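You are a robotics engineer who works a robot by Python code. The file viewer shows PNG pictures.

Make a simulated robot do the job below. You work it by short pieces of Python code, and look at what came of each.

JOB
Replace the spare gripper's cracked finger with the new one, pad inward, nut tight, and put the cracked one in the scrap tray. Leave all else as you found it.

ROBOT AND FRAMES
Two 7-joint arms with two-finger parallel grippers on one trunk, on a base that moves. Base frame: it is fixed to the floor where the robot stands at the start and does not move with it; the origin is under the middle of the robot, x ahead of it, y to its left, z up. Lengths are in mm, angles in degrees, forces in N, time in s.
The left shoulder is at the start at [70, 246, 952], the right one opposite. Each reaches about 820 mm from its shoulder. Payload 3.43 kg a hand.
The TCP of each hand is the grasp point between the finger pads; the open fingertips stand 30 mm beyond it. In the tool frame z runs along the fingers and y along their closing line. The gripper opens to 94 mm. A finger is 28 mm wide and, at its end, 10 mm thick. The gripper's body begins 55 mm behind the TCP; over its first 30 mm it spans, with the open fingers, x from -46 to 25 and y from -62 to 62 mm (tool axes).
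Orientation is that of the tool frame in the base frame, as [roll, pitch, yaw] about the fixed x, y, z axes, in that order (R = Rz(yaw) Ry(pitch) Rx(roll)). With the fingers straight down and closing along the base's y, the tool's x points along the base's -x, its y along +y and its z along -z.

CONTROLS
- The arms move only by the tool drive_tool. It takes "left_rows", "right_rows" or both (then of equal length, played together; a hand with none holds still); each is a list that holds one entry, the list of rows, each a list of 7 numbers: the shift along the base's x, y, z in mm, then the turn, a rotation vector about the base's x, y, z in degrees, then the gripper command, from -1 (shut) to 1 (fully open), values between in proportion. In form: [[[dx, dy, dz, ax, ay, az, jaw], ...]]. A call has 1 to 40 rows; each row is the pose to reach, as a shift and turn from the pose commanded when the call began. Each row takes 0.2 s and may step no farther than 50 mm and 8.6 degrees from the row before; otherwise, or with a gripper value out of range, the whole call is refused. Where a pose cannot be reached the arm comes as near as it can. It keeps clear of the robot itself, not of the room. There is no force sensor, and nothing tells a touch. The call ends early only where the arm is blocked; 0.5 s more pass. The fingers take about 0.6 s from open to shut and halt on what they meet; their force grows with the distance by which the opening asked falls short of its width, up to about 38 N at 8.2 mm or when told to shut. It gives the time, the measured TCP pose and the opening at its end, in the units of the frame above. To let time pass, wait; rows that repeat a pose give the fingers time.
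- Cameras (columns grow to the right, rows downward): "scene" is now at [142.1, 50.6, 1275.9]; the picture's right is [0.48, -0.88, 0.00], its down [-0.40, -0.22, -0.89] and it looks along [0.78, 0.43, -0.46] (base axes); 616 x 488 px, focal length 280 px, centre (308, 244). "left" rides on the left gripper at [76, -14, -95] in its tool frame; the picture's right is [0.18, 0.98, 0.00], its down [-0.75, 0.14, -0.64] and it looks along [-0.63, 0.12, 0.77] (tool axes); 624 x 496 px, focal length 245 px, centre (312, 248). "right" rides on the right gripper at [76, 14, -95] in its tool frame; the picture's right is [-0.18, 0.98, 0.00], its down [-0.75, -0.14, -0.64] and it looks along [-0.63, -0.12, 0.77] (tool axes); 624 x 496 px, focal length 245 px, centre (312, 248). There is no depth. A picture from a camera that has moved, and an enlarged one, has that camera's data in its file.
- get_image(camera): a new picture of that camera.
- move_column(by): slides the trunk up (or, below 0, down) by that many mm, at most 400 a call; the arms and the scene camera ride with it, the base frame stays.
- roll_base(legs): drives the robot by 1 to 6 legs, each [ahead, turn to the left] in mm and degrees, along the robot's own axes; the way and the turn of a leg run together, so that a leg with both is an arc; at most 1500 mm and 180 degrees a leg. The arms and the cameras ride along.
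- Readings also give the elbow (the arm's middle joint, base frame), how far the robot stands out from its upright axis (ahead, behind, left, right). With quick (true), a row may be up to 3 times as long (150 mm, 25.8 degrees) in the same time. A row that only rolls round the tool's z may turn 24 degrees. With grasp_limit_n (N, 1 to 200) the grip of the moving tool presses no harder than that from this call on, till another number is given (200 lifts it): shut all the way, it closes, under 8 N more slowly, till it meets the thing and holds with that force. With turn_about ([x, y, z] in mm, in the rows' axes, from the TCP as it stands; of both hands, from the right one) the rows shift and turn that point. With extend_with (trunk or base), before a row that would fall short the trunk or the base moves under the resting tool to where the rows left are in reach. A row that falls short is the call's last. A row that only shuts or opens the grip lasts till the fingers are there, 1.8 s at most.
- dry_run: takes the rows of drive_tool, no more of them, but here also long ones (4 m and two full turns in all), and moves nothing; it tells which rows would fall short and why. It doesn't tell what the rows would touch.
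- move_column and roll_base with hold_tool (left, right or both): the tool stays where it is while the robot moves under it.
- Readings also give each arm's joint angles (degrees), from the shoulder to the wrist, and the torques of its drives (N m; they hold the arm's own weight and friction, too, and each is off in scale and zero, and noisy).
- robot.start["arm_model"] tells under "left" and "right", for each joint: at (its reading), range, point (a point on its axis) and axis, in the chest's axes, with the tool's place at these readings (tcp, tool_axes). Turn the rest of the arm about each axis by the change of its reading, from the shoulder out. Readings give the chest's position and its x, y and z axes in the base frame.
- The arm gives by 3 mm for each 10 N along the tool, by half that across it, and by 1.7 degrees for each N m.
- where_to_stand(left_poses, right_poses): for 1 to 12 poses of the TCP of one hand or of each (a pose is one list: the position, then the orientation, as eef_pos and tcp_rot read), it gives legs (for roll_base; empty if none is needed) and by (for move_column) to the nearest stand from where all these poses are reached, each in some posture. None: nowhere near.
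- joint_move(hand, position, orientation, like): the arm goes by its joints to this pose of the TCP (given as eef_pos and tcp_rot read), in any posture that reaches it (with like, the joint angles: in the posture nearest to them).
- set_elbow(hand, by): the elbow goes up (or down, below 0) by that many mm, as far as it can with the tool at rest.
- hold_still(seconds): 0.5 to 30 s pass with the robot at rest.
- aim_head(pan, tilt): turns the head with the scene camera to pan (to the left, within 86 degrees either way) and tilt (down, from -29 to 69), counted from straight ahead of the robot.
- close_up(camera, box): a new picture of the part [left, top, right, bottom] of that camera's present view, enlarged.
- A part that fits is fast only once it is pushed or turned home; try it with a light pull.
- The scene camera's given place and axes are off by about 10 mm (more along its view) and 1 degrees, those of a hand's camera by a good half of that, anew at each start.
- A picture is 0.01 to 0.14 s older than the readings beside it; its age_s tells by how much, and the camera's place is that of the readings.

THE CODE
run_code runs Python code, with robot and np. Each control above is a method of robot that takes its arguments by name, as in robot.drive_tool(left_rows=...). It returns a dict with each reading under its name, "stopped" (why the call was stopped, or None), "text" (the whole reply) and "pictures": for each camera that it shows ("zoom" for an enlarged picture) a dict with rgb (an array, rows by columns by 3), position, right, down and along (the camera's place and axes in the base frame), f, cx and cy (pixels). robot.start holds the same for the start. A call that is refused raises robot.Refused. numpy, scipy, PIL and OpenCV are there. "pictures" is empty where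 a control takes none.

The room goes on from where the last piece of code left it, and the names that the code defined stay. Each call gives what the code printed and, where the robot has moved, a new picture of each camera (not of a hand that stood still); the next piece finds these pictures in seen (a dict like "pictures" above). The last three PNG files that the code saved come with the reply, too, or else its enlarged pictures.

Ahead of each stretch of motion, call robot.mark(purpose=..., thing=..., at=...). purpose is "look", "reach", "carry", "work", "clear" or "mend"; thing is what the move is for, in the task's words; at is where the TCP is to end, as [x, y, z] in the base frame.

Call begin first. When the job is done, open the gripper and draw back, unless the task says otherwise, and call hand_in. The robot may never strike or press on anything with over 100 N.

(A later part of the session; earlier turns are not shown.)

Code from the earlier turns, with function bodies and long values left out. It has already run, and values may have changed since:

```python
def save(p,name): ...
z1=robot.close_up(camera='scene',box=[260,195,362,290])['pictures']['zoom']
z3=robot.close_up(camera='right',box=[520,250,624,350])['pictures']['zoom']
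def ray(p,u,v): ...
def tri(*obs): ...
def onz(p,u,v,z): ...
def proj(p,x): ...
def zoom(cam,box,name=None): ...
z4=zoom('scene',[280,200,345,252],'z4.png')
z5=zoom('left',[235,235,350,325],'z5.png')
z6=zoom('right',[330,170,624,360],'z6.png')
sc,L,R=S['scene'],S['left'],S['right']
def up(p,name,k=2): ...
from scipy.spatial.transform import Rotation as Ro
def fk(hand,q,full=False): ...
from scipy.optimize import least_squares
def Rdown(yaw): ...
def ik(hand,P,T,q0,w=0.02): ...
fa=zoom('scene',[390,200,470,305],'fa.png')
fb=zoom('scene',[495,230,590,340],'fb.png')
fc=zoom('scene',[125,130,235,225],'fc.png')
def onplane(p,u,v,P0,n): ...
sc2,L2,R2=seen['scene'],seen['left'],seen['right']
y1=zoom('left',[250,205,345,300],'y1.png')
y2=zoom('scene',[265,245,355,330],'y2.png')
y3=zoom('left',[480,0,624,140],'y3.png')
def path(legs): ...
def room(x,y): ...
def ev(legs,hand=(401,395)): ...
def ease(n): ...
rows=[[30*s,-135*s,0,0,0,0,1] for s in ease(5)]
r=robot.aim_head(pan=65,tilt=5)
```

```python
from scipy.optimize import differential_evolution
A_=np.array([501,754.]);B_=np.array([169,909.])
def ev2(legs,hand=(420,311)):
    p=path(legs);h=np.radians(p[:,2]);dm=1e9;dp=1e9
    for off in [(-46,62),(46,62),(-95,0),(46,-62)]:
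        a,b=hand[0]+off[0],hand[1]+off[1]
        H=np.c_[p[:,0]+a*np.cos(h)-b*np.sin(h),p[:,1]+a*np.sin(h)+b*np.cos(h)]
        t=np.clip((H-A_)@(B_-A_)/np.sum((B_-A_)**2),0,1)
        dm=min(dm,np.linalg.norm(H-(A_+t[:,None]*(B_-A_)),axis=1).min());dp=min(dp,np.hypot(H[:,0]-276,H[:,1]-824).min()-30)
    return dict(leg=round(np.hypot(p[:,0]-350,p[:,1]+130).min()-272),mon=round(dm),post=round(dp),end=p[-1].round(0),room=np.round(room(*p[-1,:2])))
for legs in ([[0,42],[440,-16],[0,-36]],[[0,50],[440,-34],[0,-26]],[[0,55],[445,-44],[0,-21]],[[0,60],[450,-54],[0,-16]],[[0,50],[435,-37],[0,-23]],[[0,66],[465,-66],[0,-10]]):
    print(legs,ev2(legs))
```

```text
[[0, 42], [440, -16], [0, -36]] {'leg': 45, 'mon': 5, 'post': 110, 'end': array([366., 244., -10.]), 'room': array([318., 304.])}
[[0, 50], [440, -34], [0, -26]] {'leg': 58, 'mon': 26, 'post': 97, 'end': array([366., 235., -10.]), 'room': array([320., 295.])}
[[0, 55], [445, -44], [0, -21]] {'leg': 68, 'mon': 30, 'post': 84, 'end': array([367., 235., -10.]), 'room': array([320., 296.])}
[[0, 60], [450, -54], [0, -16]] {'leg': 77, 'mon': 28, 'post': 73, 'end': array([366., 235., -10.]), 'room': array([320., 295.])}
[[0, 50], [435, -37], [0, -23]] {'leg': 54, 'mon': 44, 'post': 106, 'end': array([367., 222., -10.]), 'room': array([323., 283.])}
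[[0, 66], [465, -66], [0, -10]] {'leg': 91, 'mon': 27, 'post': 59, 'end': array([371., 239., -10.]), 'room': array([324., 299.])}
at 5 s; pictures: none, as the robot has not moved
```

```python
sc3,L3=seen['scene'],seen['left']
print(sc3['position'],sc3['along'])
print('lectern corners',onz(sc3,118,449,958),onz(sc3,188,321,958),onz(sc3,175,333,958))
print('post proj',proj(sc3,[276,824,1150]),proj(sc3,[276,824,955]))
for d in (760,900,1100):
    P0=sc3['position']+d*sc3['along']
    print(d,[onplane(sc3,u,v,P0,[sc3['along'][0],sc3['along'][1],0]) for u,v in [(188,264),(318,263),(203,329),(255,330)]])
m1=zoom('scene',[150,230,380,440],'m1.png')
up(sc2,'m2.png')
```

```text
[  95.5   96.8 1477. ] [ 0.4219  0.9025 -0.0868]
lectern corners [-44.  817.5 958. ] [ 130.  1626.4  958. ] [  70.2 1485.5  958. ]
post proj [254.8 340.5] [256.  408.4]
760 [array([ 119.5,  921.4, 1356.3]), array([ 440.8,  771.2, 1359. ]), array([ 151.2,  906.5, 1173.5]), array([ 282.4,  845.2, 1170.6])]
900 [array([ 124. , 1073.2, 1334.1]), array([ 504.5,  895.4, 1337.3]), array([ 161.5, 1055.7, 1117.5]), array([ 316.8,  983.1, 1114.1])]
1100 [array([ 130.3, 1290.2, 1302.3]), array([ 595.3, 1072.8, 1306.2]), array([ 176.2, 1268.8, 1037.7]), array([ 366. , 1180.1, 1033.5])]
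at 5 s; pictures: m1.png, m2.png
```

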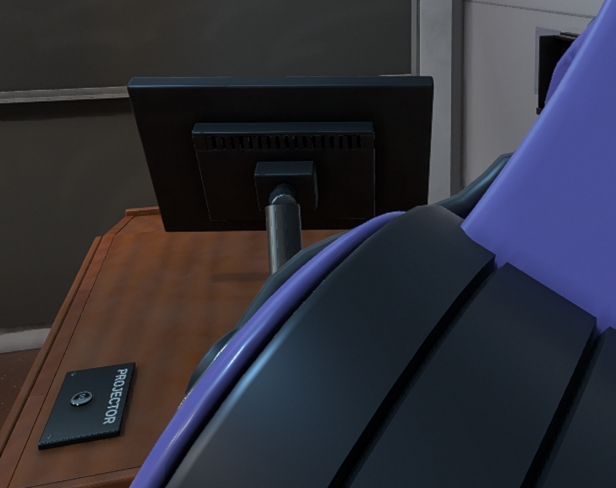

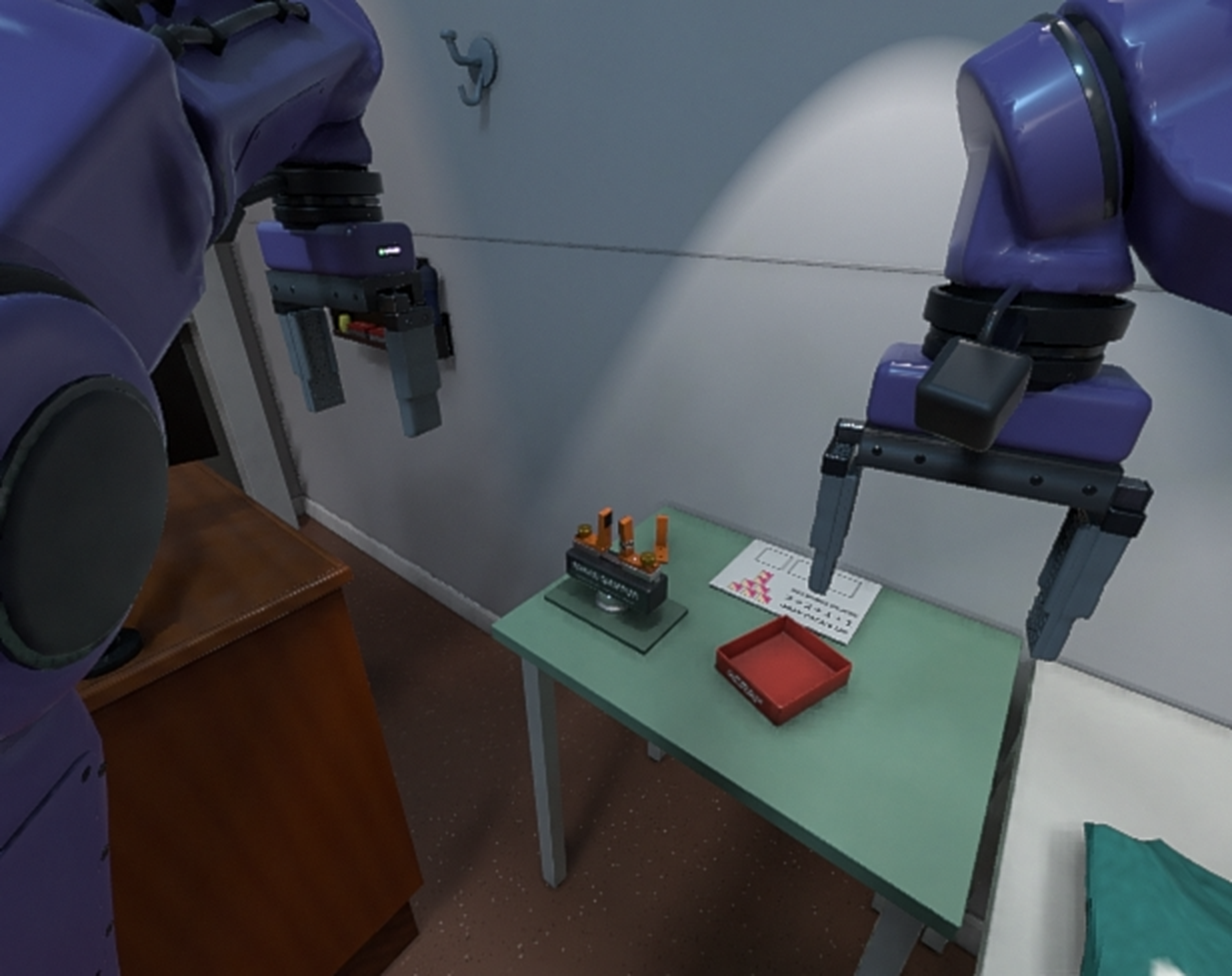

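```python
c,_=tri((sc,91,176),(sc2,108.5,228));print(c,_,proj(sc3,c))
print(tri((sc,91,176),(sc2,108.5,228),(sc3,315,329)))
A_=np.array([470,835.]);B_=np.array([120,1000.])
for legs in ([[0,42],[440,-16],[0,-36]],[[0,50],[450,-34],[0,-24]],[[0,48],[465,-30],[0,-26]]):
    print(legs,ev2(legs))
```

```text
[ 537.6  962.3 1087.7] [0.9, 0.9] [317.5 329. ]
(array([ 540.2,  975.1, 1083.7]), [4.0, 1.9, 5.7])
[[0, 42], [440, -16], [0, -36]] {'leg': 45, 'mon': 87, 'post': 110, 'end': array([366., 244., -10.]), 'room': array([318., 304.])}
[[0, 50], [450, -34], [0, -24]] {'leg': 59, 'mon': 105, 'post': 95, 'end': array([374., 241.,  -8.]), 'room': array([327., 302.])}
[[0, 48], [465, -30], [0, -26]] {'leg': 56, 'mon': 99, 'post': 97, 'end': array([388., 249.,  -8.]), 'room': array([339., 313.])}
at 5 s; pictures: none, as the robot has not moved
```

```python
legs=[[0,48],[420,-24],[45,-32]];print(ev2(legs))
robot.mark(purpose='reach',thing="nut of the spare gripper's cracked finger",at=[800,350,950])
r=robot.aim_head(pan=20,tilt=52)
r=robot.roll_base(legs=legs);print(r['text'])
```

```text
{'leg': 58, 'mon': 80, 'post': 86, 'end': array([384., 250.,  -8.]), 'room': array([335., 313.])}
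time: 13.7
left_eef_pos: [839.6, 493.6, 1316.9]
left_tcp_rot: [180.0, 0.0, 171.6]
left_finger_gap: 93.9
left_joint angles: [169.7, -19.6, -37.8, 75.1, 74.6, -136.9, 22.1]
left_joint torques: [7.17, 0.03, -2.87, -3.97, 0.0, -0.11, -0.07]
left_elbow: [545.4, 392.6, 1381.7]
right_eef_pos: [800.0, 196.0, 1269.2]
right_tcp_rot: [179.9, 0.0, 171.5]
right_finger_gap: 94.2
right_joint angles: [144.8, 6.3, 74.0, 65.2, 93.0, 134.4, -171.3]
right_joint torques: [13.83, 4.36, 5.6, -6.43, 0.25, -0.16, -0.07]
right_elbow: [586.2, -33.3, 1345.5]
trunk travel left (down, up): [-692.0, 148.0]
robot x, y, heading: [382.1, 248.6, -8.1]
stands out: [479.0, 272.0, 371.0, 325.0]
chest position: [378.7, 248.4, 1111.1]
chest axes: [[0.9894, -0.1453, -0.0003], [0.1453, 0.9894, 0.0004], [0.0003, -0.0004, 1.0]]
head pan, tilt: [20.1, 52.1]
at 14 s; pictures: scene, right, left
```

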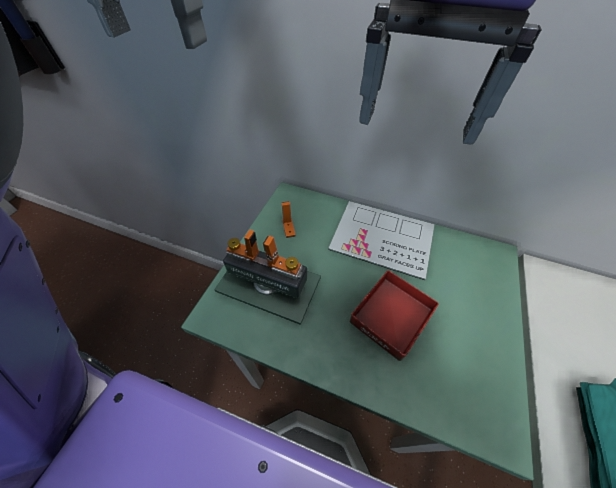

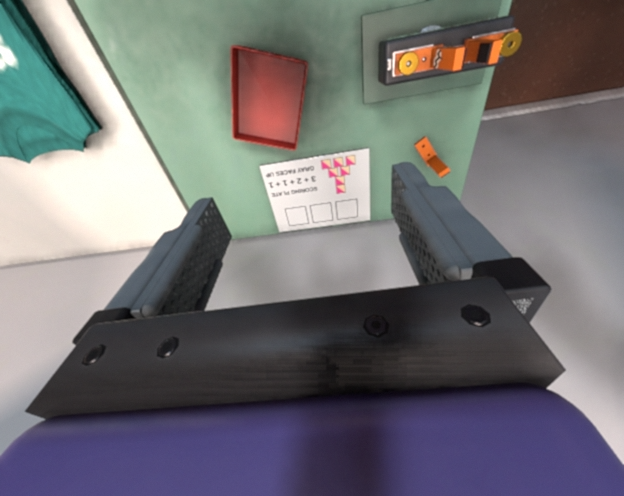

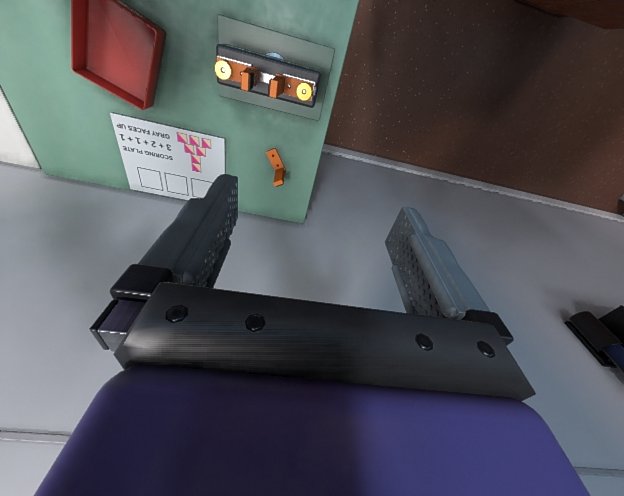

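```python
sc4,L4,R4=seen['scene'],seen['left'],seen['right']
st4=r
s4=zoom('scene',[205,195,335,298],'s4.png');l4=zoom('left',[208,40,328,135],'l4.png');r4=zoom('right',[375,0,530,110],'r4.png')
```

```text
at 14 s; pictures: s4.png, l4.png, r4.png
```

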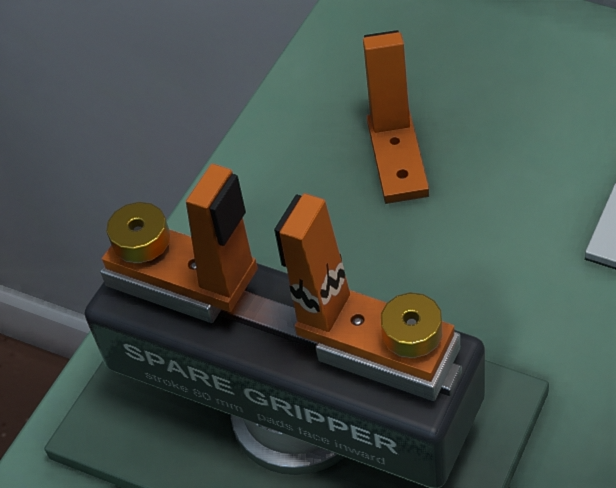

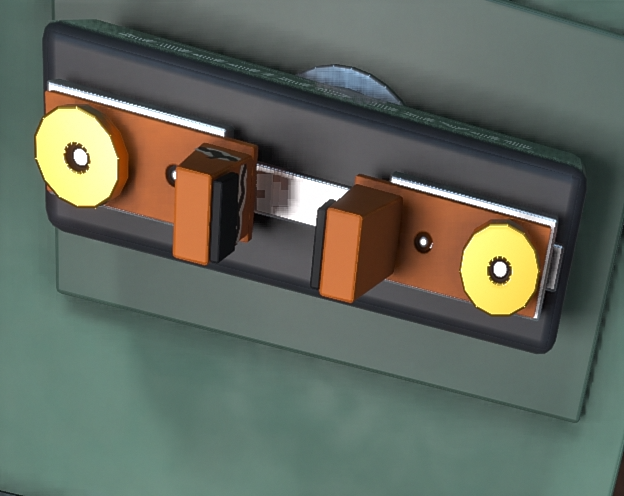

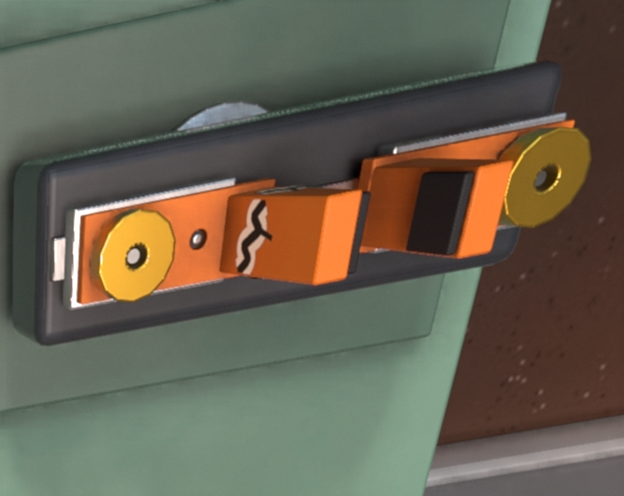

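```python
s4n=zoom('scene',[258,195,320,244],'s4n.png');l4n=zoom('left',[245,142,308,192],'l4n.png');r4n=zoom('right',[400,130,466,182],'r4n.png')
```

```text
at 14 s; pictures: s4n.png, l4n.png, r4n.png
```

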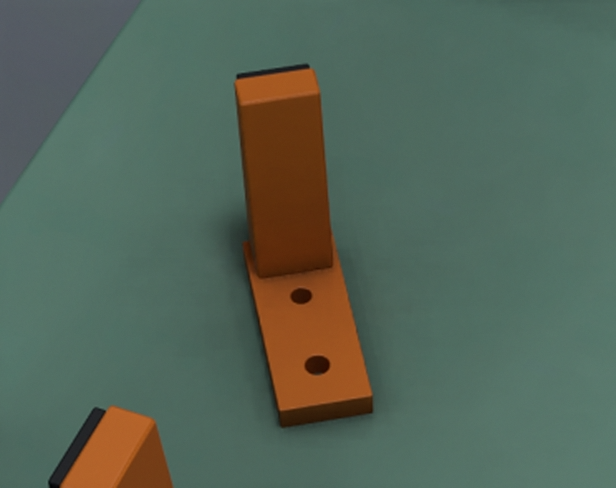

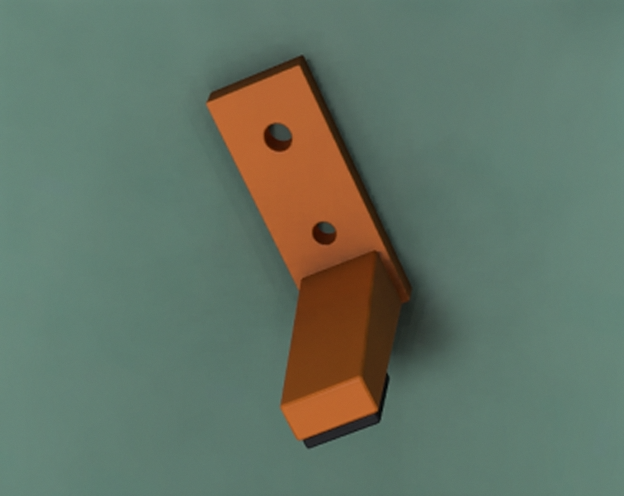

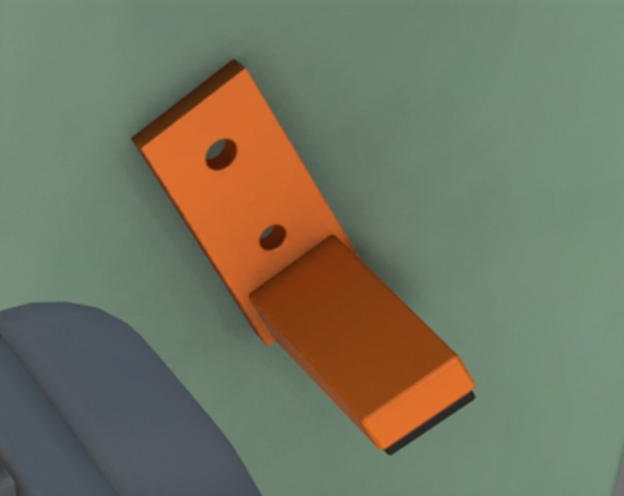

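```python
tl=zoom('left',[195,160,275,260],'tl.png');tl2=zoom('left',[370,195,450,275],'tl2.png');tr=zoom('right',[175,185,255,265],'tr.png')
def tool2pix(hand,r,p,X):
    P=np.array(r[hand+'_eef_pos']);T=Ro.from_euler('xyz',r[hand+'_tcp_rot'],degrees=True).as_matrix()
    return proj(p,P+T@np.array(X))
for X in [(14,-47,30),(-14,-47,30),(14,-57,30)]: print('tl',X,tool2pix('left',st4,tl,X),'tr',tool2pix('right',st4,tr,X))
for X in [(14,47,30),(-14,47,30),(14,57,30)]: print('tl2',X,tool2pix('left',st4,tl2,X))
```

```text
tl (14, -47, 30) [306.9  77.5] tr [394.7 119.3]
tl (-14, -47, 30) [310.7 290.8] tr [500.6 349.8]
tl (14, -57, 30) [212.2  61.1] tr [294.9 136.3]
tl2 (14, 47, 30) [237.4  56.1]
tl2 (-14, 47, 30) [130. 285.]
tl2 (14, 57, 30) [336.4  73.3]
at 14 s; pictures: tl.png, tl2.png, tr.png
```

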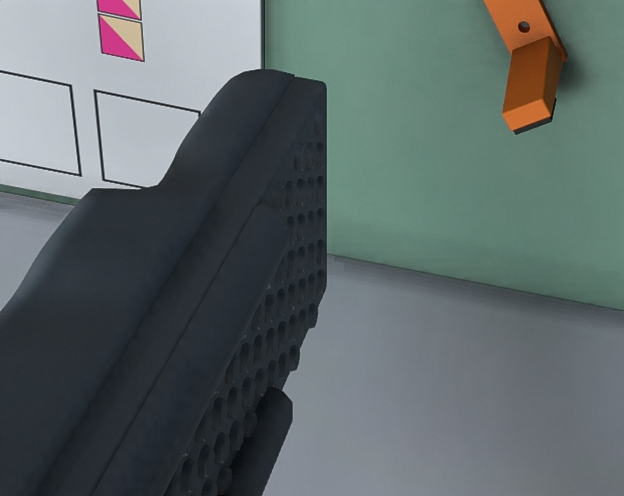

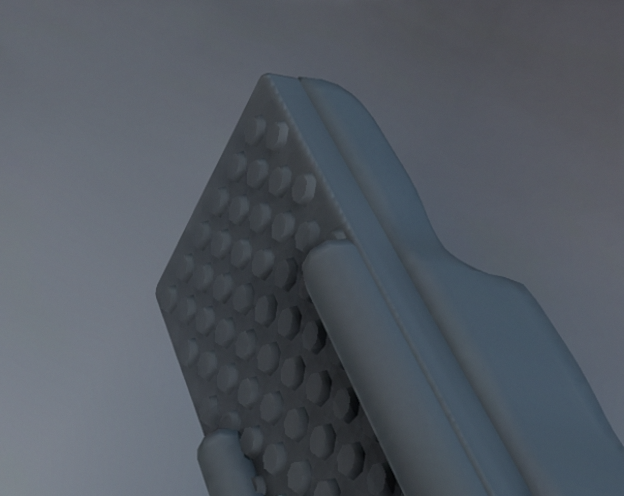

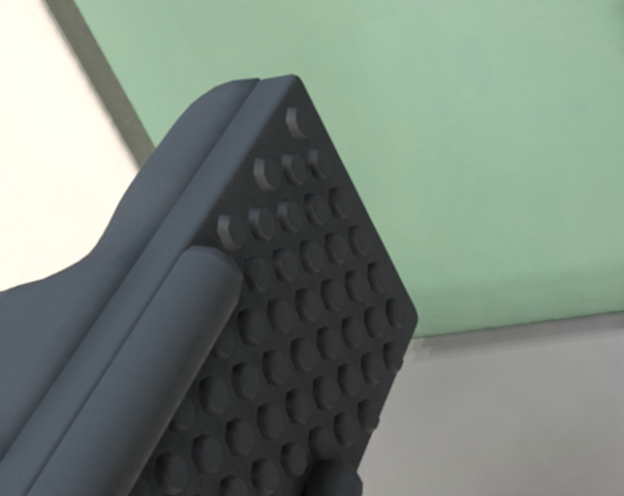

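```python
tr2=zoom('right',[370,150,450,240],'tr2.png');ts1=zoom('scene',[345,85,400,135],'ts1.png');ts2=zoom('scene',[450,105,505,150],'ts2.png')
for X in [(14,47,30),(-14,47,30)]: print('tr2',X,tool2pix('right',st4,tr2,X),'ts1',tool2pix('right',st4,ts1,X))
for X in [(14,-47,30),(-14,-47,30)]: print('ts2',X,tool2pix('right',st4,ts2,X))
```

```text
tr2 (14, 47, 30) [222.9 143.4] ts1 [344.5 413.4]
tr2 (-14, 47, 30) [215.9 382.1] ts1 [396. 288.]
ts2 (14, -47, 30) [259.2 439.3]
ts2 (-14, -47, 30) [261.1 279.1]
at 14 s; pictures: tr2.png, ts1.png, ts2.png
```

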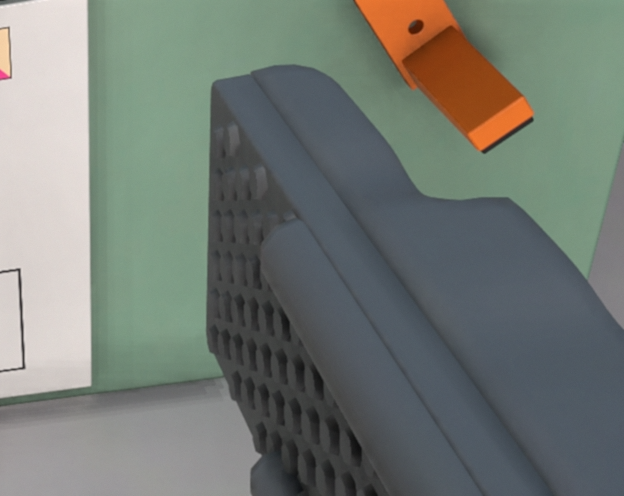

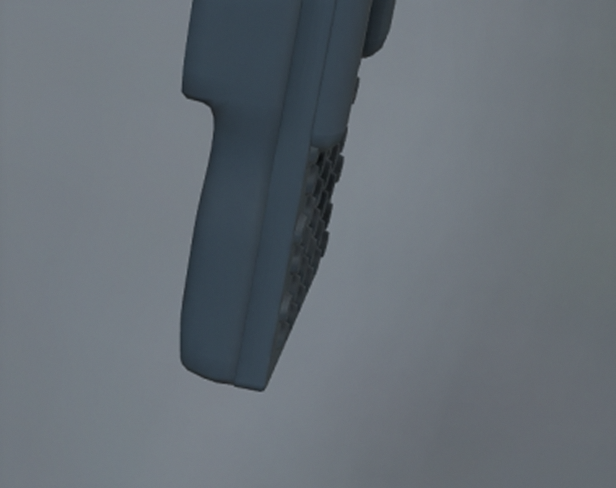

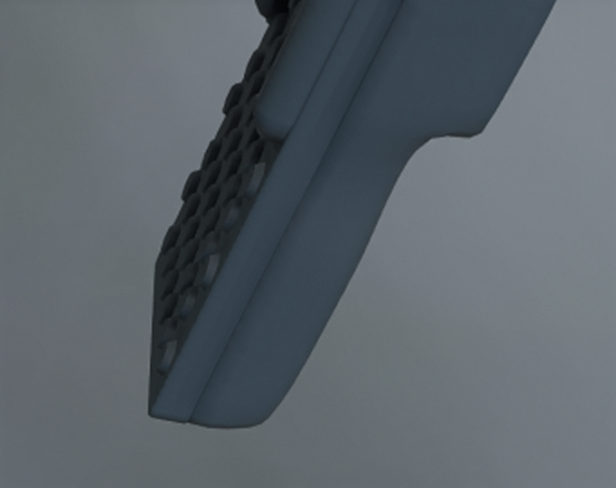

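```python
OBS=[]   # (view,cam,pic,name,u,v,sig)
TOBS=[]  # (view,cam,pic,hand,reading,sx,sy,u,v)
def add(view,cam,pic,sig=1.5,**pts):
    for k,(u,v) in pts.items(): OBS.append((view,cam,pic,k,u,v,sig))
def addt(view,cam,pic,hand,r,lst):
    for sx,sy,u,v in lst: TOBS.append((view,cam,pic,hand,r,sx,sy,u,v))
add('s0','scene',z4,nutR=(434,298),nutL=(110,190),pinR=(365,323))
add('s0','scene',z1,pFL=(95,323),pFR=(374,452),pBR=(495,358))
add('s2','scene',y2,nutR=(388,187),nutL=(207,107),pinR=(350,196),pFL=(90,302),pFR=(378,462),pBR=(504,341),nS=(425,170),nB=(425,192))
add('l0','left',z5,pFL=(554,220),pFR=(108,97),pBR=(51,275))
add('l2','left',y1,nutR=(155,312),nutL=(392,376),pinR=(207,303),pinL=(348,343),pFL=(499,168),pFR=(141,56),pBR=(91,221),nB=(252,401))
add('r0','right',z3,nutL=(512,313))
add('r0','right',z6,pFL=(552,201))
add('s4','scene',s4,nutR=(411,318),nutL=(136,225),pinR=(358,320),cNO=(302,240),cNI=(280,233),cFI=(304,194),cFO=(325,201),pFL=(46,450),pBR=(549,382))
add('l4','left',l4,nutR=(77,157),nutL=(500,270),pinL=(424,242),cNO=(175,166),cNI=(211,175),cFI=(208,265),cFO=(174,258),pBR=(58,292))
add('r4','right',r4,nutR=(137,255),nutL=(546,177),pinR=(198,239),cNO=(327,194),cNI=(361,190),cFI=(348,277),cFO=(315,283))
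add('s4','scene',s4n,nB=(317,365),nS=(301,296),nHL=(279,411),nHR=(372,397),nHLb=(282,426),nHRb=(373,411),nTOL=(241,105),nTOR=(320,94),nTIL=(235,79),nTIR=(313,69))
add('l4','left',l4n,nB=(278,137),nS=(324,233),nHL=(301,65),nHR=(208,102),nHLb=(304,56),nHRb=(211,92),nTOL=(361,376),nTOR=(281,405),nTIL=(378,412),nTIR=(299,441))
add('r4','right',r4n,nB=(221,154),nS=(272,237),nHL=(246,69),nHR=(142,149),nHLb=(235,59),nHRb=(132,138),nTOL=(457,355),nTOR=(364,420),nTIL=(476,387),nTIR=(385,450))
addt('l4','left',tl,'left',st4,[(1,-1,327,81),(-1,-1,327,288)])
addt('l4','left',tl2,'left',st4,[(1,1,264,72),(-1,1,155,293)])
addt('r4','right',tr,'right',st4,[(1,-1,298,73),(-1,-1,419,318)])
addt('r4','right',tr2,'right',st4,[(1,1,212,81),(-1,1,207,348)])
addt('s4','scene',ts1,'right',st4,[(1,1,265,391)])
addt('s4','scene',ts2,'right',st4,[(1,-1,148,416),(-1,-1,155,262)])
addt('s0','scene',fb,'right',robot.start,[(1,-1,189,440),(-1,-1,177,366)])
addt('s0','scene',fa,'right',robot.start,[(1,1,231,458)])
addt('s0','scene',fc,'left',robot.start,[(1,1,193,396),(-1,1,272,370)])
CAMS=['scene','left','right'];CE={c:np.zeros(6) for c in CAMS};VE={};PT={}
def corr(p,e):
    M=np.c_[p['right'],p['down'],p['along']]
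    U,_,V=np.linalg.svd(M);M=U@V
    M2=M@Ro.from_rotvec(np.radians(e[3:])).as_matrix()
    return dict(position=p['position']+M@e[:3],right=M2[:,0],down=M2[:,1],along=M2[:,2],f=p['f'],cx=p['cx'],cy=p['cy'],rgb=p.get('rgb'))
def pj(p,x):
    d=np.array(x,float)-p['position'];a=d@p['along']
    return np.array([p['cx']+p['f']*(d@p['right'])/a,p['cy']+p['f']*(d@p['down'])/a])
def pose(r,hand): return np.array(r[hand+'_eef_pos'],float),Ro.from_euler('xyz',r[hand+'_tcp_rot'],degrees=True).as_matrix()
def C(p,cam,view=None): return corr(p,CE[cam]+VE.get(view,0))
def BA(verbose=True):
    global TG
    names=sorted({o[3] for o in OBS});names=[n for n in names if len({o[0] for o in OBS if o[3]==n})>1]
    views=sorted({o[0] for o in OBS})
    x0=np.r_[np.concatenate([CE[c] for c in CAMS]),np.zeros(6*len(views)),[13,0.7,30],np.concatenate([tri(*[(C(o[2],o[1]),o[4],o[5]) for o in OBS if o[3]==n])[0] for n in names])]
    nv=18+6*len(views);obs=[o for o in OBS if o[3] in names]
    def f(x,det=False):
        ce={c:x[6*i:6*i+6] for i,c in enumerate(CAMS)};ve={v:x[18+6*i:24+6*i] for i,v in enumerate(views)}
        a,e,zt=x[nv:nv+3];pt={n:x[nv+3+3*i:nv+6+3*i] for i,n in enumerate(names)};res=[];cache={};D=[]
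        for v,c,p,n,u,w,s in obs:
            if id(p) not in cache: cache[id(p)]=corr(p,ce[c]+ve[v])
            d=pj(cache[id(p)],pt[n])-(u,w);res+=list(d/s);D.append((v,n,d.round(1)))
        for v,c,p,h,r,sx,sy,u,w in TOBS:
            P,T=pose(r,h);X=P+T@[sx*a,sy*(r[h+'_finger_gap']/2+e),zt]
            d=pj(corr(p,ce[c]),X)-(u,w);res+=list(d/(3 if c==h else 6));D.append((v,'tip',d.round(1)))
        for c in CAMS: k=1 if c=='scene' else .6;res+=list(ce[c]/(k*np.array([10,10,14,1,1,1])))
        for v in views: res+=list(ve[v]/np.array([.4,.4,.4,.08,.08,.08]))
        res+=[(a-13)/1,(e-.7)/.7,(zt-30)/.7]
        return (ce,ve,pt,D,(a,e,zt)) if det else np.array(res)
    r=least_squares(f,x0,loss='soft_l1',f_scale=2);ce,ve,pt,D,TG=f(r.x,True)
    CE.update(ce);VE.update(ve);PT.update(pt)
    sd=np.sqrt(np.diag(np.linalg.inv(r.jac.T@r.jac)))
    if verbose:
        print('cost',round(r.cost,1),'n',len(r.fun)-len(x0),'tip',np.round(TG,2))
        for i,c in enumerate(CAMS): print(c,ce[c].round(2),sd[6*i:6*i+6].round(2))
        for i,n in enumerate(names): print(n,pt[n].round(1),sd[nv+3+3*i:nv+6+3*i].round(1))
        print([d for d in D if np.abs(d[2]).max()>3])
import time;t=time.time();BA();print(time.time()-t)
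```

```text
cost 58.7 n 131 tip [13.77  0.52 30.14]
scene [ 4.05  2.15 -8.44 -0.63  0.38 -0.04] [0.87 1.17 0.9  0.16 0.12 0.11]
left [-1.82 -0.79 -0.57 -0.08 -0.13 -0.52] [0.46 0.59 1.08 0.15 0.14 0.11]
right [ 4.69  2.82  9.85  0.08 -0.01  0.15] [0.42 0.61 1.   0.17 0.14 0.11]
cFI [820.9 391.  982.4] [1.  0.8 1.6]
cFO [819.4 381.5 982.2] [1.  0.8 1.6]
cNI [799.8 394.2 982. ] [1.  0.8 1.5]
cNO [797.9 384.7 982.4] [0.9 0.8 1.5]
nB [978.7 396.8 807.8] [1.5 1.2 2.7]
nHL [961.3 403.2 807. ] [1.5 1.2 2.7]
nHLb [961.2 403.1 800.6] [1.5 1.2 2.8]
nHR [971.6 379.8 806.7] [1.5 1.2 2.8]
nHRb [971.  379.6 800.9] [1.5 1.2 2.8]
nS [1002.4  407.1  807.7] [1.6 1.3 2.8]
nTIL [1020.1  426.5  871.3] [1.6 1.2 2.6]
nTIR [1028.4  407.3  871.4] [1.6 1.2 2.6]
nTOL [1011.4  422.7  870.8] [1.5 1.2 2.5]
nTOR [1019.8  403.3  870.9] [1.6 1.1 2.5]
nutL [824.5 473.4 935.1] [1.1 1.  1.7]
nutR [801.2 343.6 934.9] [1.  0.9 1.6]
pBR [857.1 289.8 809.2] [1.4 1.1 2.1]
pFL [767.5 525.5 811.4] [1.7 1.4 2.2]
pFR [730.8 312.3 810.1] [1.7 1.1 2.2]
pinL [820.1 447.9 919.2] [1.2 1.  2.2]
pinR [806.1 369.1 918.3] [1.1 0.9 1.7]
[('l2', 'nB', array([-10.7, -24.2])), ('r4', 'tip', array([ 0.3, -7.2])), ('s0', 'tip', array([-0.9, -3.2]))]
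14.35226058959961
at 14 s; pictures: none, as the robot has not moved
```

```python
OBS=[o if not(o[0]=='l2' and o[3]=='nB') else (o[0],o[1],o[2],'nS',*o[4:]) for o in OBS]
BA(False)
print({k:PT[k].round(1) for k in ('nutR','nutL','pinR','nB','nS')})
cl4,cr4,cs4=C(l4,'left','l4'),C(r4,'right','r4'),C(s4,'scene','s4')
zt=PT['nutR'][2]
print('nut r',[np.linalg.norm(onz(cl4,u,v,zt)[:2]-PT['nutR'][:2]).round(1) for u,v in [(35,155),(119,160),(75,105),(80,207)]])
print('nut side',[onplane(C(z4,'scene','s0'),u,v,PT['nutR'],[.9,.42,0]) for u,v in [(391,300),(391,336),(476,300),(475,336)]])
cn=C(l4n,'left','l4');zf=PT['nB'][2];dn=PT['nS']-PT['nB'];dn[2]=0;dn/=np.linalg.norm(dn);pn=np.array([-dn[1],dn[0],0])
for uv in [(302,280),(375,251),(402,305),(405,303),(265,135),(292,139),(312,232),(336,235)]:
    q=onz(cn,*uv,zf)-PT['nB'];print(uv,round(q@dn,1),round(q@pn,1))
for k in ('nHL','nHR','nTOL','nTOR','nTIL','nTIR'): q=PT[k]-PT['nB'];print(k,round(q@dn,1),round(q@pn,1),round(q[2],1))
def jaw(g): return float(np.clip(g/47-1,-1,1))
N=PT['nutR'].copy()
P0=np.array(st4['right_eef_pos'])
rows=[]
for s in ease(30):
    rows.append([(N[0]-P0[0])*s,(N[1]-P0[1])*s**1.6,(952-P0[2])*s,0,0,-290*s,jaw(94-60*s)])
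print(robot.dry_run(right_rows=[rows])['text'])
ch=np.array(st4['chest position']);CA=np.array(st4['chest axes'])
for yw in (-118,):
    q0=np.array(st4['right_joint angles']);q0[6]=160
    print(ik('right',CA@(np.array([N[0],N[1],952])-ch),CA@Rdown(yw),q0))
```

```text
{'nutR': array([801.5, 343.7, 934.7]), 'nutL': array([824.7, 473.5, 934.9]), 'pinR': array([806.4, 369.2, 918. ]), 'nB': array([979.3, 396.8, 806.7]), 'nS': array([1002.9,  407.2,  806.8])}
nut r [np.float64(12.7), np.float64(12.8), np.float64(12.9), np.float64(12.8)]
nut side [array([796. , 355.4, 933.3]), array([796.1, 355.1, 921. ]), array([807. , 331.9, 934.1]), array([807. , 331.7, 921.9])]
(302, 280) 35.0 -11.0
(375, 251) 34.8 9.9
(402, 305) 50.4 10.3
(405, 303) 50.2 11.3
(265, 135) -1.6 -2.9
(292, 139) 1.7 2.9
(312, 232) 24.6 -2.9
(336, 235) 27.5 2.4
nHL -13.3 12.9 -0.5
nHR -13.4 -12.7 -0.9
nTOL 40.4 10.6 63.4
nTOR 40.3 -10.6 63.4
nTIL 49.9 10.6 63.8
nTIR 49.8 -10.4 63.9
every row is in reach
(array([110., -10.,  76.,  78.,  86.,  93., 164.]), 0.0, array([ 335., -168.,   90.]))
at 14 s; pictures: scene
```

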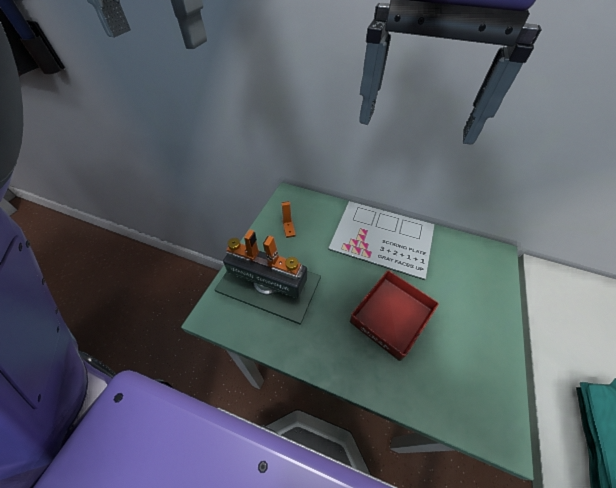

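```python
CMD={h:dict(p=np.array(st4[h+'_eef_pos'],float),yaw=st4[h+'_tcp_rot'][2],g=94.) for h in ('left','right')}
LAST=st4
def show(r,hs=('left','right')):
    print('t',r['time'],'stopped',r['stopped'])
    for h in hs: print(h,r[h+'_eef_pos'],r[h+'_tcp_rot'],'gap',r[h+'_finger_gap'],'q',r[h+'_joint angles'],'tq',r[h+'_joint torques'],'elb',r[h+'_elbow'],'| cmd',CMD[h]['p'].round(1),round(CMD[h]['yaw'],1))
    print('chest',r['chest position'],[l for l in r['text'].split('\n') if 'reach' in l or 'allow' in l or 'block' in l])
def torows(h,W):
    c=CMD[h];return [[*map(float,np.array(w[:3])-c['p']),0.,0.,float(w[3]-c['yaw']),jaw(w[4])] for w in W]
def play(left=None,right=None,dry=False,**kw):
    global LAST
    a={}
    if left is not None: a['left_rows']=[torows('left',left)]
    if right is not None: a['right_rows']=[torows('right',right)]
    if dry: 
        t=robot.dry_run(**a)['text'];print(t);return t
    r=robot.drive_tool(**a,**kw);LAST=r
    for h,W in (('left',left),('right',right)):
        if W is not None: CMD[h]=dict(p=np.array(W[-1][:3],float),yaw=float(W[-1][3]),g=float(W[-1][4]))
    show(r,[h for h,W in (('left',left),('right',right)) if W is not None]);return r
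def cur(h): c=CMD[h];return np.r_[c['p'],c['yaw'],c['g']]
def seg(a,b,n,e=True):
    a=np.array(a,float);b=np.array(b,float);return [a+(b-a)*s for s in (ease(n) if e else np.arange(1,n+1)/n)]
a=cur('right');b=np.array([N[0],N[1],1030,-20,40])
def mk(n):
    W=seg(a,b,n)
    for w,s in zip(W,ease(n)): w[1]=a[1]+(b[1]-a[1])*s**1.4
    return W
robot.mark(purpose='reach',thing="nut of the cracked finger",at=[float(N[0]),float(N[1]),952.])
try: r5=play(right=mk(14))
except robot.Refused as e:
    print('refused',e);r5=play(right=mk(29))
```

```text
refused row 2 steps farther than a row can; nothing moved
t 20.1 stopped None
right [801.5, 345.0, 1031.7] [179.9, 0.1, -20.2] gap 39.8 q [124.1, -11.4, 73.5, 73.8, 100.3, 96.2, 59.3] tq [15.34, 5.96, 7.38, -5.63, 0.17, -0.18, -0.07] elb [656.9, 47.4, 1260.7] | cmd [ 801.5  343.7 1030. ] -20.0
chest [378.8, 248.8, 1112.7] ["right joints allow a turn about the tool's z of: [110.0, -230.0]"]
at 20 s; pictures: scene, right
```

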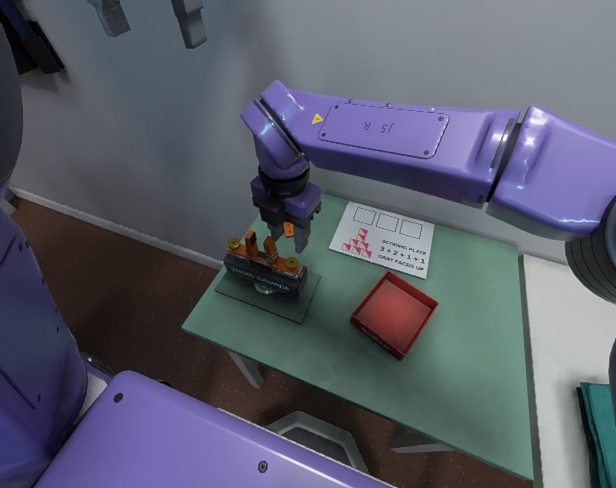

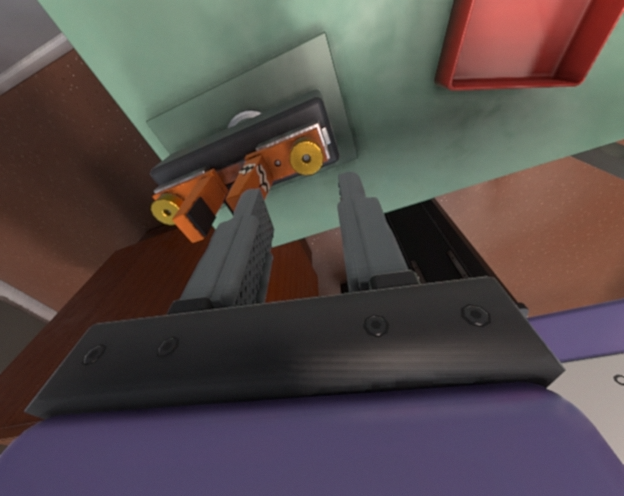

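```python
R5=seen['right']
r5a=zoom('right',[245,110,365,215],'r5a.png');r5b=zoom('right',[135,150,280,260],'r5b.png');r5c=zoom('right',[235,165,375,255],'r5c.png')
for p in (r5a,r5b):
    c=C(p,'right');print({k:pj(c,PT[k]).round(0) for k in ('nutR','pinR','nutL','cNO','cFO')})
P,T=pose(r5,'right');c=C(r5c,'right')
print([pj(c,P+T@[sx*TG[0],sy*(r5['right_finger_gap']/2+TG[1]),TG[2]]).round(0) for sx in (1,-1) for sy in (-1,1)])
```

```text
{'nutR': array([313., 243.]), 'pinR': array([178., 258.]), 'nutL': array([-342.,  493.]), 'cNO': array([ 77., 532.]), 'cFO': array([ -8., 405.])}
{'nutR': array([732.,  60.]), 'pinR': array([609.,  74.]), 'nutL': array([136., 288.]), 'cNO': array([518., 323.]), 'cFO': array([440., 208.])}
[array([103., 164.]), array([443., 103.]), array([169., 347.]), array([470., 300.])]
at 20 s; pictures: r5a.png, r5b.png, r5c.png
```

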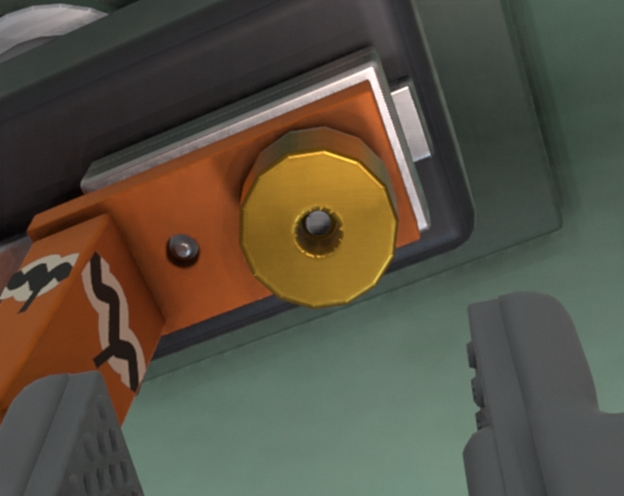

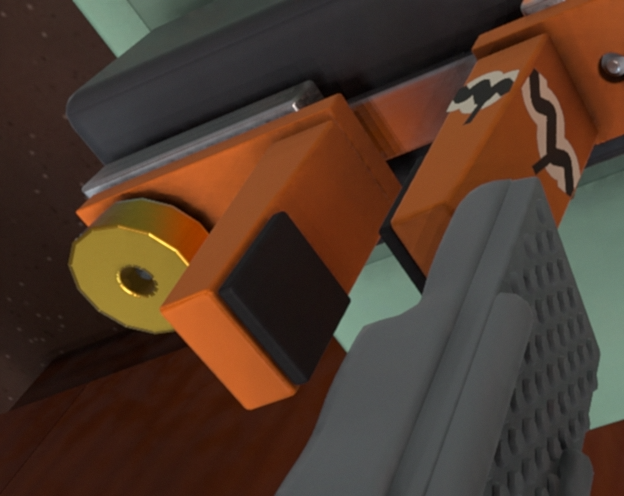

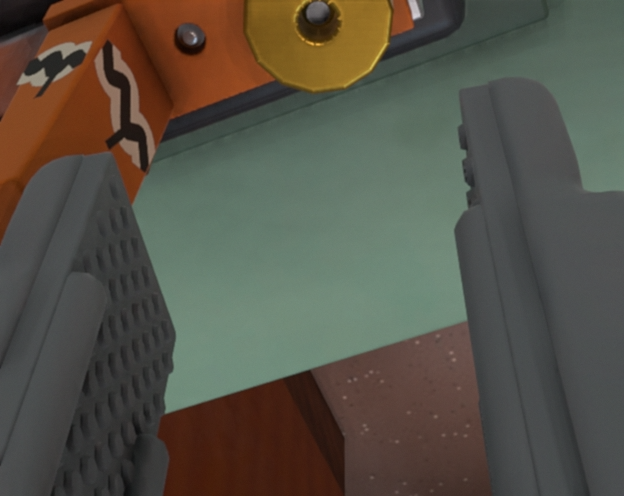

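```python
rr=robot.close_up(camera='right',box=[245,110,365,215]);print(rr.keys());print(rr['text'])
def cam_in_tool(p,r,h):
    P,T=pose(r,h);return (T.T@(p['position']-P)).round(2),(T.T@np.c_[p['right'],p['down'],p['along']]).round(4)
print(cam_in_tool(R,robot.start,'right'));print(cam_in_tool(R4,st4,'right'));print(cam_in_tool(r5a,r5,'right'));print(cam_in_tool(R5,r5,'right'))
print(r5['pictures'].keys())
print(cam_in_tool(L,robot.start,'left'));print(cam_in_tool(L4,st4,'left'))
```

```text
dict_keys(['stopped', 'text', '4.72 times; it has an f, cx and cy of its own', 'pictures'])
4.72 times; it has an f, cx and cy of its own
(array([ 74.56,  15.47, -94.33]), array([[-1.825e-01, -7.539e-01, -6.312e-01],
       [ 9.832e-01, -1.395e-01, -1.176e-01],
       [ 6.000e-04, -6.421e-01,  7.666e-01]]))
(array([ 75.58,  14.05, -95.38]), array([[-0.183 , -0.7544, -0.6303],
       [ 0.9831, -0.1396, -0.1183],
       [ 0.0012, -0.6412,  0.7673]]))
(array([ 76.8 ,  15.32, -95.01]), array([[-0.1835, -0.7538, -0.631 ],
       [ 0.983 , -0.1421, -0.1161],
       [-0.0022, -0.6415,  0.7671]]))
(array([ 76.8 ,  15.32, -95.01]), array([[-0.1835, -0.7538, -0.631 ],
       [ 0.983 , -0.1421, -0.1161],
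       [-0.0022, -0.6415,  0.7671]]))
dict_keys([])
(array([ 76.1, -15.4, -95. ]), array([[ 0.184 , -0.7529, -0.6318],
       [ 0.9829,  0.1403,  0.1192],
       [-0.0011, -0.6429,  0.7659]]))
(array([ 75.83, -15.65, -96.3 ]), array([[ 0.1846, -0.753 , -0.6316],
       [ 0.9828,  0.142 ,  0.1179],
       [ 0.001 , -0.6426,  0.7662]]))
at 20 s; pictures: 048_zoom.png
```

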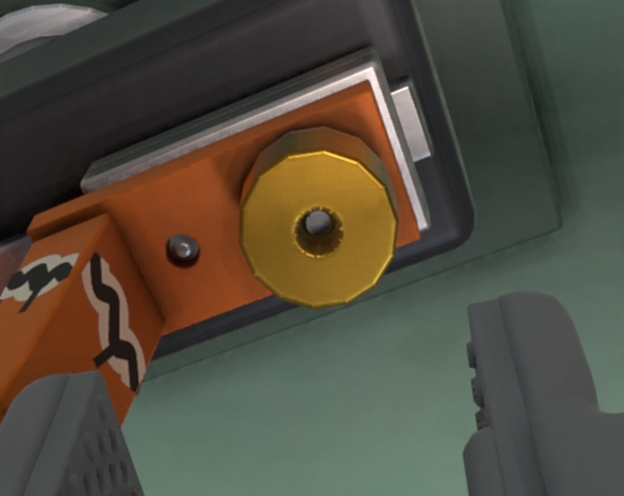

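```python
def mount(h):
    az=np.radians(10.58)*(1 if h=='right' else -1);el=np.radians(39.96)
    rad=np.array([np.cos(az),np.sin(az),0]);rt=np.array([-np.sin(az),np.cos(az),0]);al=-rad*np.sin(el)+np.array([0,0,np.cos(el)])
    return 77*rad+[0,0,-95],np.c_[rt,np.cross(al,rt),al]
print(mount('right'))
def campose(p,h):
    m,M=mount(h);Mc=np.c_[p['right'],p['down'],p['along']];U,_,V=np.linalg.svd(Mc);T=U@V@M.T
    return p['position']-T@m,T
def fake(p,h,gap):
    P,T=campose(p,h);return {h+'_eef_pos':P,h+'_tcp_rot':Ro.from_matrix(T).as_euler('xyz',degrees=True),h+'_finger_gap':gap}
for p,h,r_ in [(R,'right',robot.start),(R4,'right',st4),(R5,'right',r5),(L,'left',robot.start),(L4,'left',st4)]:
    print(h,{k:np.round(v,2) for k,v in fake(p,h,0).items()},r_[h+'_eef_pos'],r_[h+'_tcp_rot'])
TOBS=[(v,c,p,h,fake(p,h,r_[h+'_finger_gap']) if c==h else r_,*rest) for v,c,p,h,r_,*rest in TOBS]
addt('r5','right',r5c,'right',fake(r5c,'right',39.8),[(1,-1,111,151),(1,1,459,88),(-1,-1,176,336)])
add('r5','right',r5a,nutR=(318.5,229),pinR=(183,251))
add('r5','right',r5b,nutL=(138,280))
BA()
```

```text
(array([ 75.69096153,  14.13783373, -95.        ]), array([[-0.18360823, -0.75346224, -0.63133404],
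       [ 0.9829995 , -0.14073442, -0.11792287],
       [ 0.        , -0.64225265,  0.76649301]]))
right {'right_eef_pos': array([ 424.62,   11.16, 1109.41]), 'right_tcp_rot': array([-1.7997e+02,  8.0000e-02,  1.7997e+02]), 'right_finger_gap': np.int64(0)} [423.5, 9.8, 1110.1] [180.0, 0.1, 179.9]
right {'right_eef_pos': array([ 799.96,  195.87, 1269.48]), 'right_tcp_rot': array([ 1.7996e+02, -8.0000e-02,  1.7154e+02]), 'right_finger_gap': np.int64(0)} [800.0, 196.0, 1269.2] [179.9, 0.0, 171.5]
right {'right_eef_pos': array([ 802.1 ,  343.27, 1031.64]), 'right_tcp_rot': array([ 1.7977e+02,  7.0000e-02, -2.0190e+01]), 'right_finger_gap': np.int64(0)} [801.5, 345.0, 1031.7] [179.9, 0.1, -20.2]
left {'left_eef_pos': array([ 401.05,  393.59, 1156.47]), 'left_tcp_rot': array([ 1.7993e+02,  4.0000e-02, -1.7997e+02]), 'left_finger_gap': np.int64(0)} [401.4, 394.7, 1156.4] [-180.0, 0.0, 180.0]
left {'left_eef_pos': array([ 839.28,  492.12, 1318.23]), 'left_tcp_rot': array([-1.7995e+02,  3.0000e-02,  1.7166e+02]), 'left_finger_gap': np.int64(0)} [839.6, 493.6, 1316.9] [180.0, 0.0, 171.6]
cost 24.2 n 143 tip [13.72  0.48 30.03]
scene [ 3.93  1.66 -7.84 -0.66  0.46 -0.01] [0.82 1.07 0.81 0.13 0.1  0.11]
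left [-3.51 -0.4  -1.45 -0.14 -0.05 -0.52] [0.38 0.55 0.92 0.12 0.11 0.11]
right [ 4.8   2.74  9.8  -0.06 -0.11  0.15] [0.28 0.56 0.88 0.15 0.09 0.09]
cFI [821.6 389.9 982.8] [0.5 0.6 1.4]
cFO [820.1 380.5 982.7] [0.5 0.5 1.4]
cNI [800.6 393.1 982.4] [0.5 0.5 1.3]
cNO [798.6 383.6 982.9] [0.5 0.5 1.3]
nB [980.5 395.8 806.6] [0.9 0.8 2.2]
nHL [963.1 402.3 806. ] [0.9 0.8 2.2]
nHLb [962.9 402.1 799.5] [0.9 0.8 2.2]
nHR [973.3 378.8 805.7] [0.9 0.8 2.2]
nHRb [972.8 378.5 799.9] [0.9 0.8 2.2]
nS [1004.2  406.2  806.7] [1.  0.8 2.2]
nTIL [1021.9  425.6  870.5] [1.  0.8 2.1]
nTIR [1030.2  406.3  870.6] [1.  0.8 2.1]
nTOL [1013.1  421.7  870.1] [1.  0.8 2. ]
nTOR [1021.6  402.3  870.2] [1.  0.8 2.1]
nutL [825.4 472.4 935.2] [0.5 0.7 1.3]
nutR [802.3 342.5 934.9] [0.5 0.5 1.3]
pBR [858.3 288.8 809.2] [0.9 0.7 1.7]
pFL [769.2 525.  810.7] [1.3 1.1 1.8]
pFR [731.6 311.4 810.2] [1.5 0.8 2. ]
pinL [820.9 447.  920. ] [0.7 0.7 2. ]
pinR [806.7 368.1 918.7] [0.5 0.5 1.4]
[('r4', 'tip', array([ 0.7, -9.1]))]
at 20 s; pictures: none, as the robot has not moved
```

```python
N=PT['nutR'].copy();c=C(r5a,'right','r5')
ang=[np.degrees(np.arctan2(*(onz(c,u,v,N[2])-N)[[1,0]])) for u,v in [(324,151),(385,185),(398,220),(394,257),(375,287),(346,304),(310,307),(278,296),(253,272),(241,239),(288,155)]]
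print(np.round(ang,1),np.round(np.mod(ang,360/14),1))
OFF={'right':np.array([0.3,0.4,1.2])}
a=cur('right');b=np.r_[np.array([N[0],N[1],952.5])-OFF['right'],-118,34]
W=seg(a,b,15)
for i,w in enumerate(W):
    s=min(1,(i+1)/13);w[3]=a[3]+(b[3]-a[3])*s;s=min(1,(i+1)/5);w[4]=a[4]+(b[4]-a[4])*s;w[:2]=a[:2]+(b[:2]-a[:2])*s
if 'every row' in play(right=W,dry=True):
    r6=play(right=W)
    r6a=zoom('right',[255,160,375,280],'r6a.png');print(fake(r6a,'right',0))
    s6=zoom('scene',[245,215,335,290],'s6.png')
```

```text
[ -36.1  -87.3 -113.7 -140.5 -166.3  169.2  142.3  117.    91.3   65.4
   -9.8] [15.3 15.6 14.9 13.8 13.7 14.9 13.7 14.1 14.2 14.  15.9]
every row is in reach
t 23.5 stopped None
right [803.0, 343.2, 952.6] [179.8, -0.1, -117.9] gap 33.9 q [119.8, -13.4, 66.2, 77.5, 103.6, 83.3, 163.2] tq [14.85, 4.82, 7.14, -5.6, 0.09, -0.2, -0.03] elb [668.4, 51.0, 1238.5] | cmd [802.  342.1 951.3] -118.0
chest [380.1, 249.3, 1112.2] ["right joints allow a turn about the tool's z of: [10.0, -330.0]"]
{'right_eef_pos': array([802.3767656 , 341.99139107, 951.99020591]), 'right_tcp_rot': array([ 1.79785027e+02, -1.19316717e-01, -1.17873360e+02]), 'right_finger_gap': 0}
at 23 s; pictures: scene, right, r6a.png, s6.png
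```

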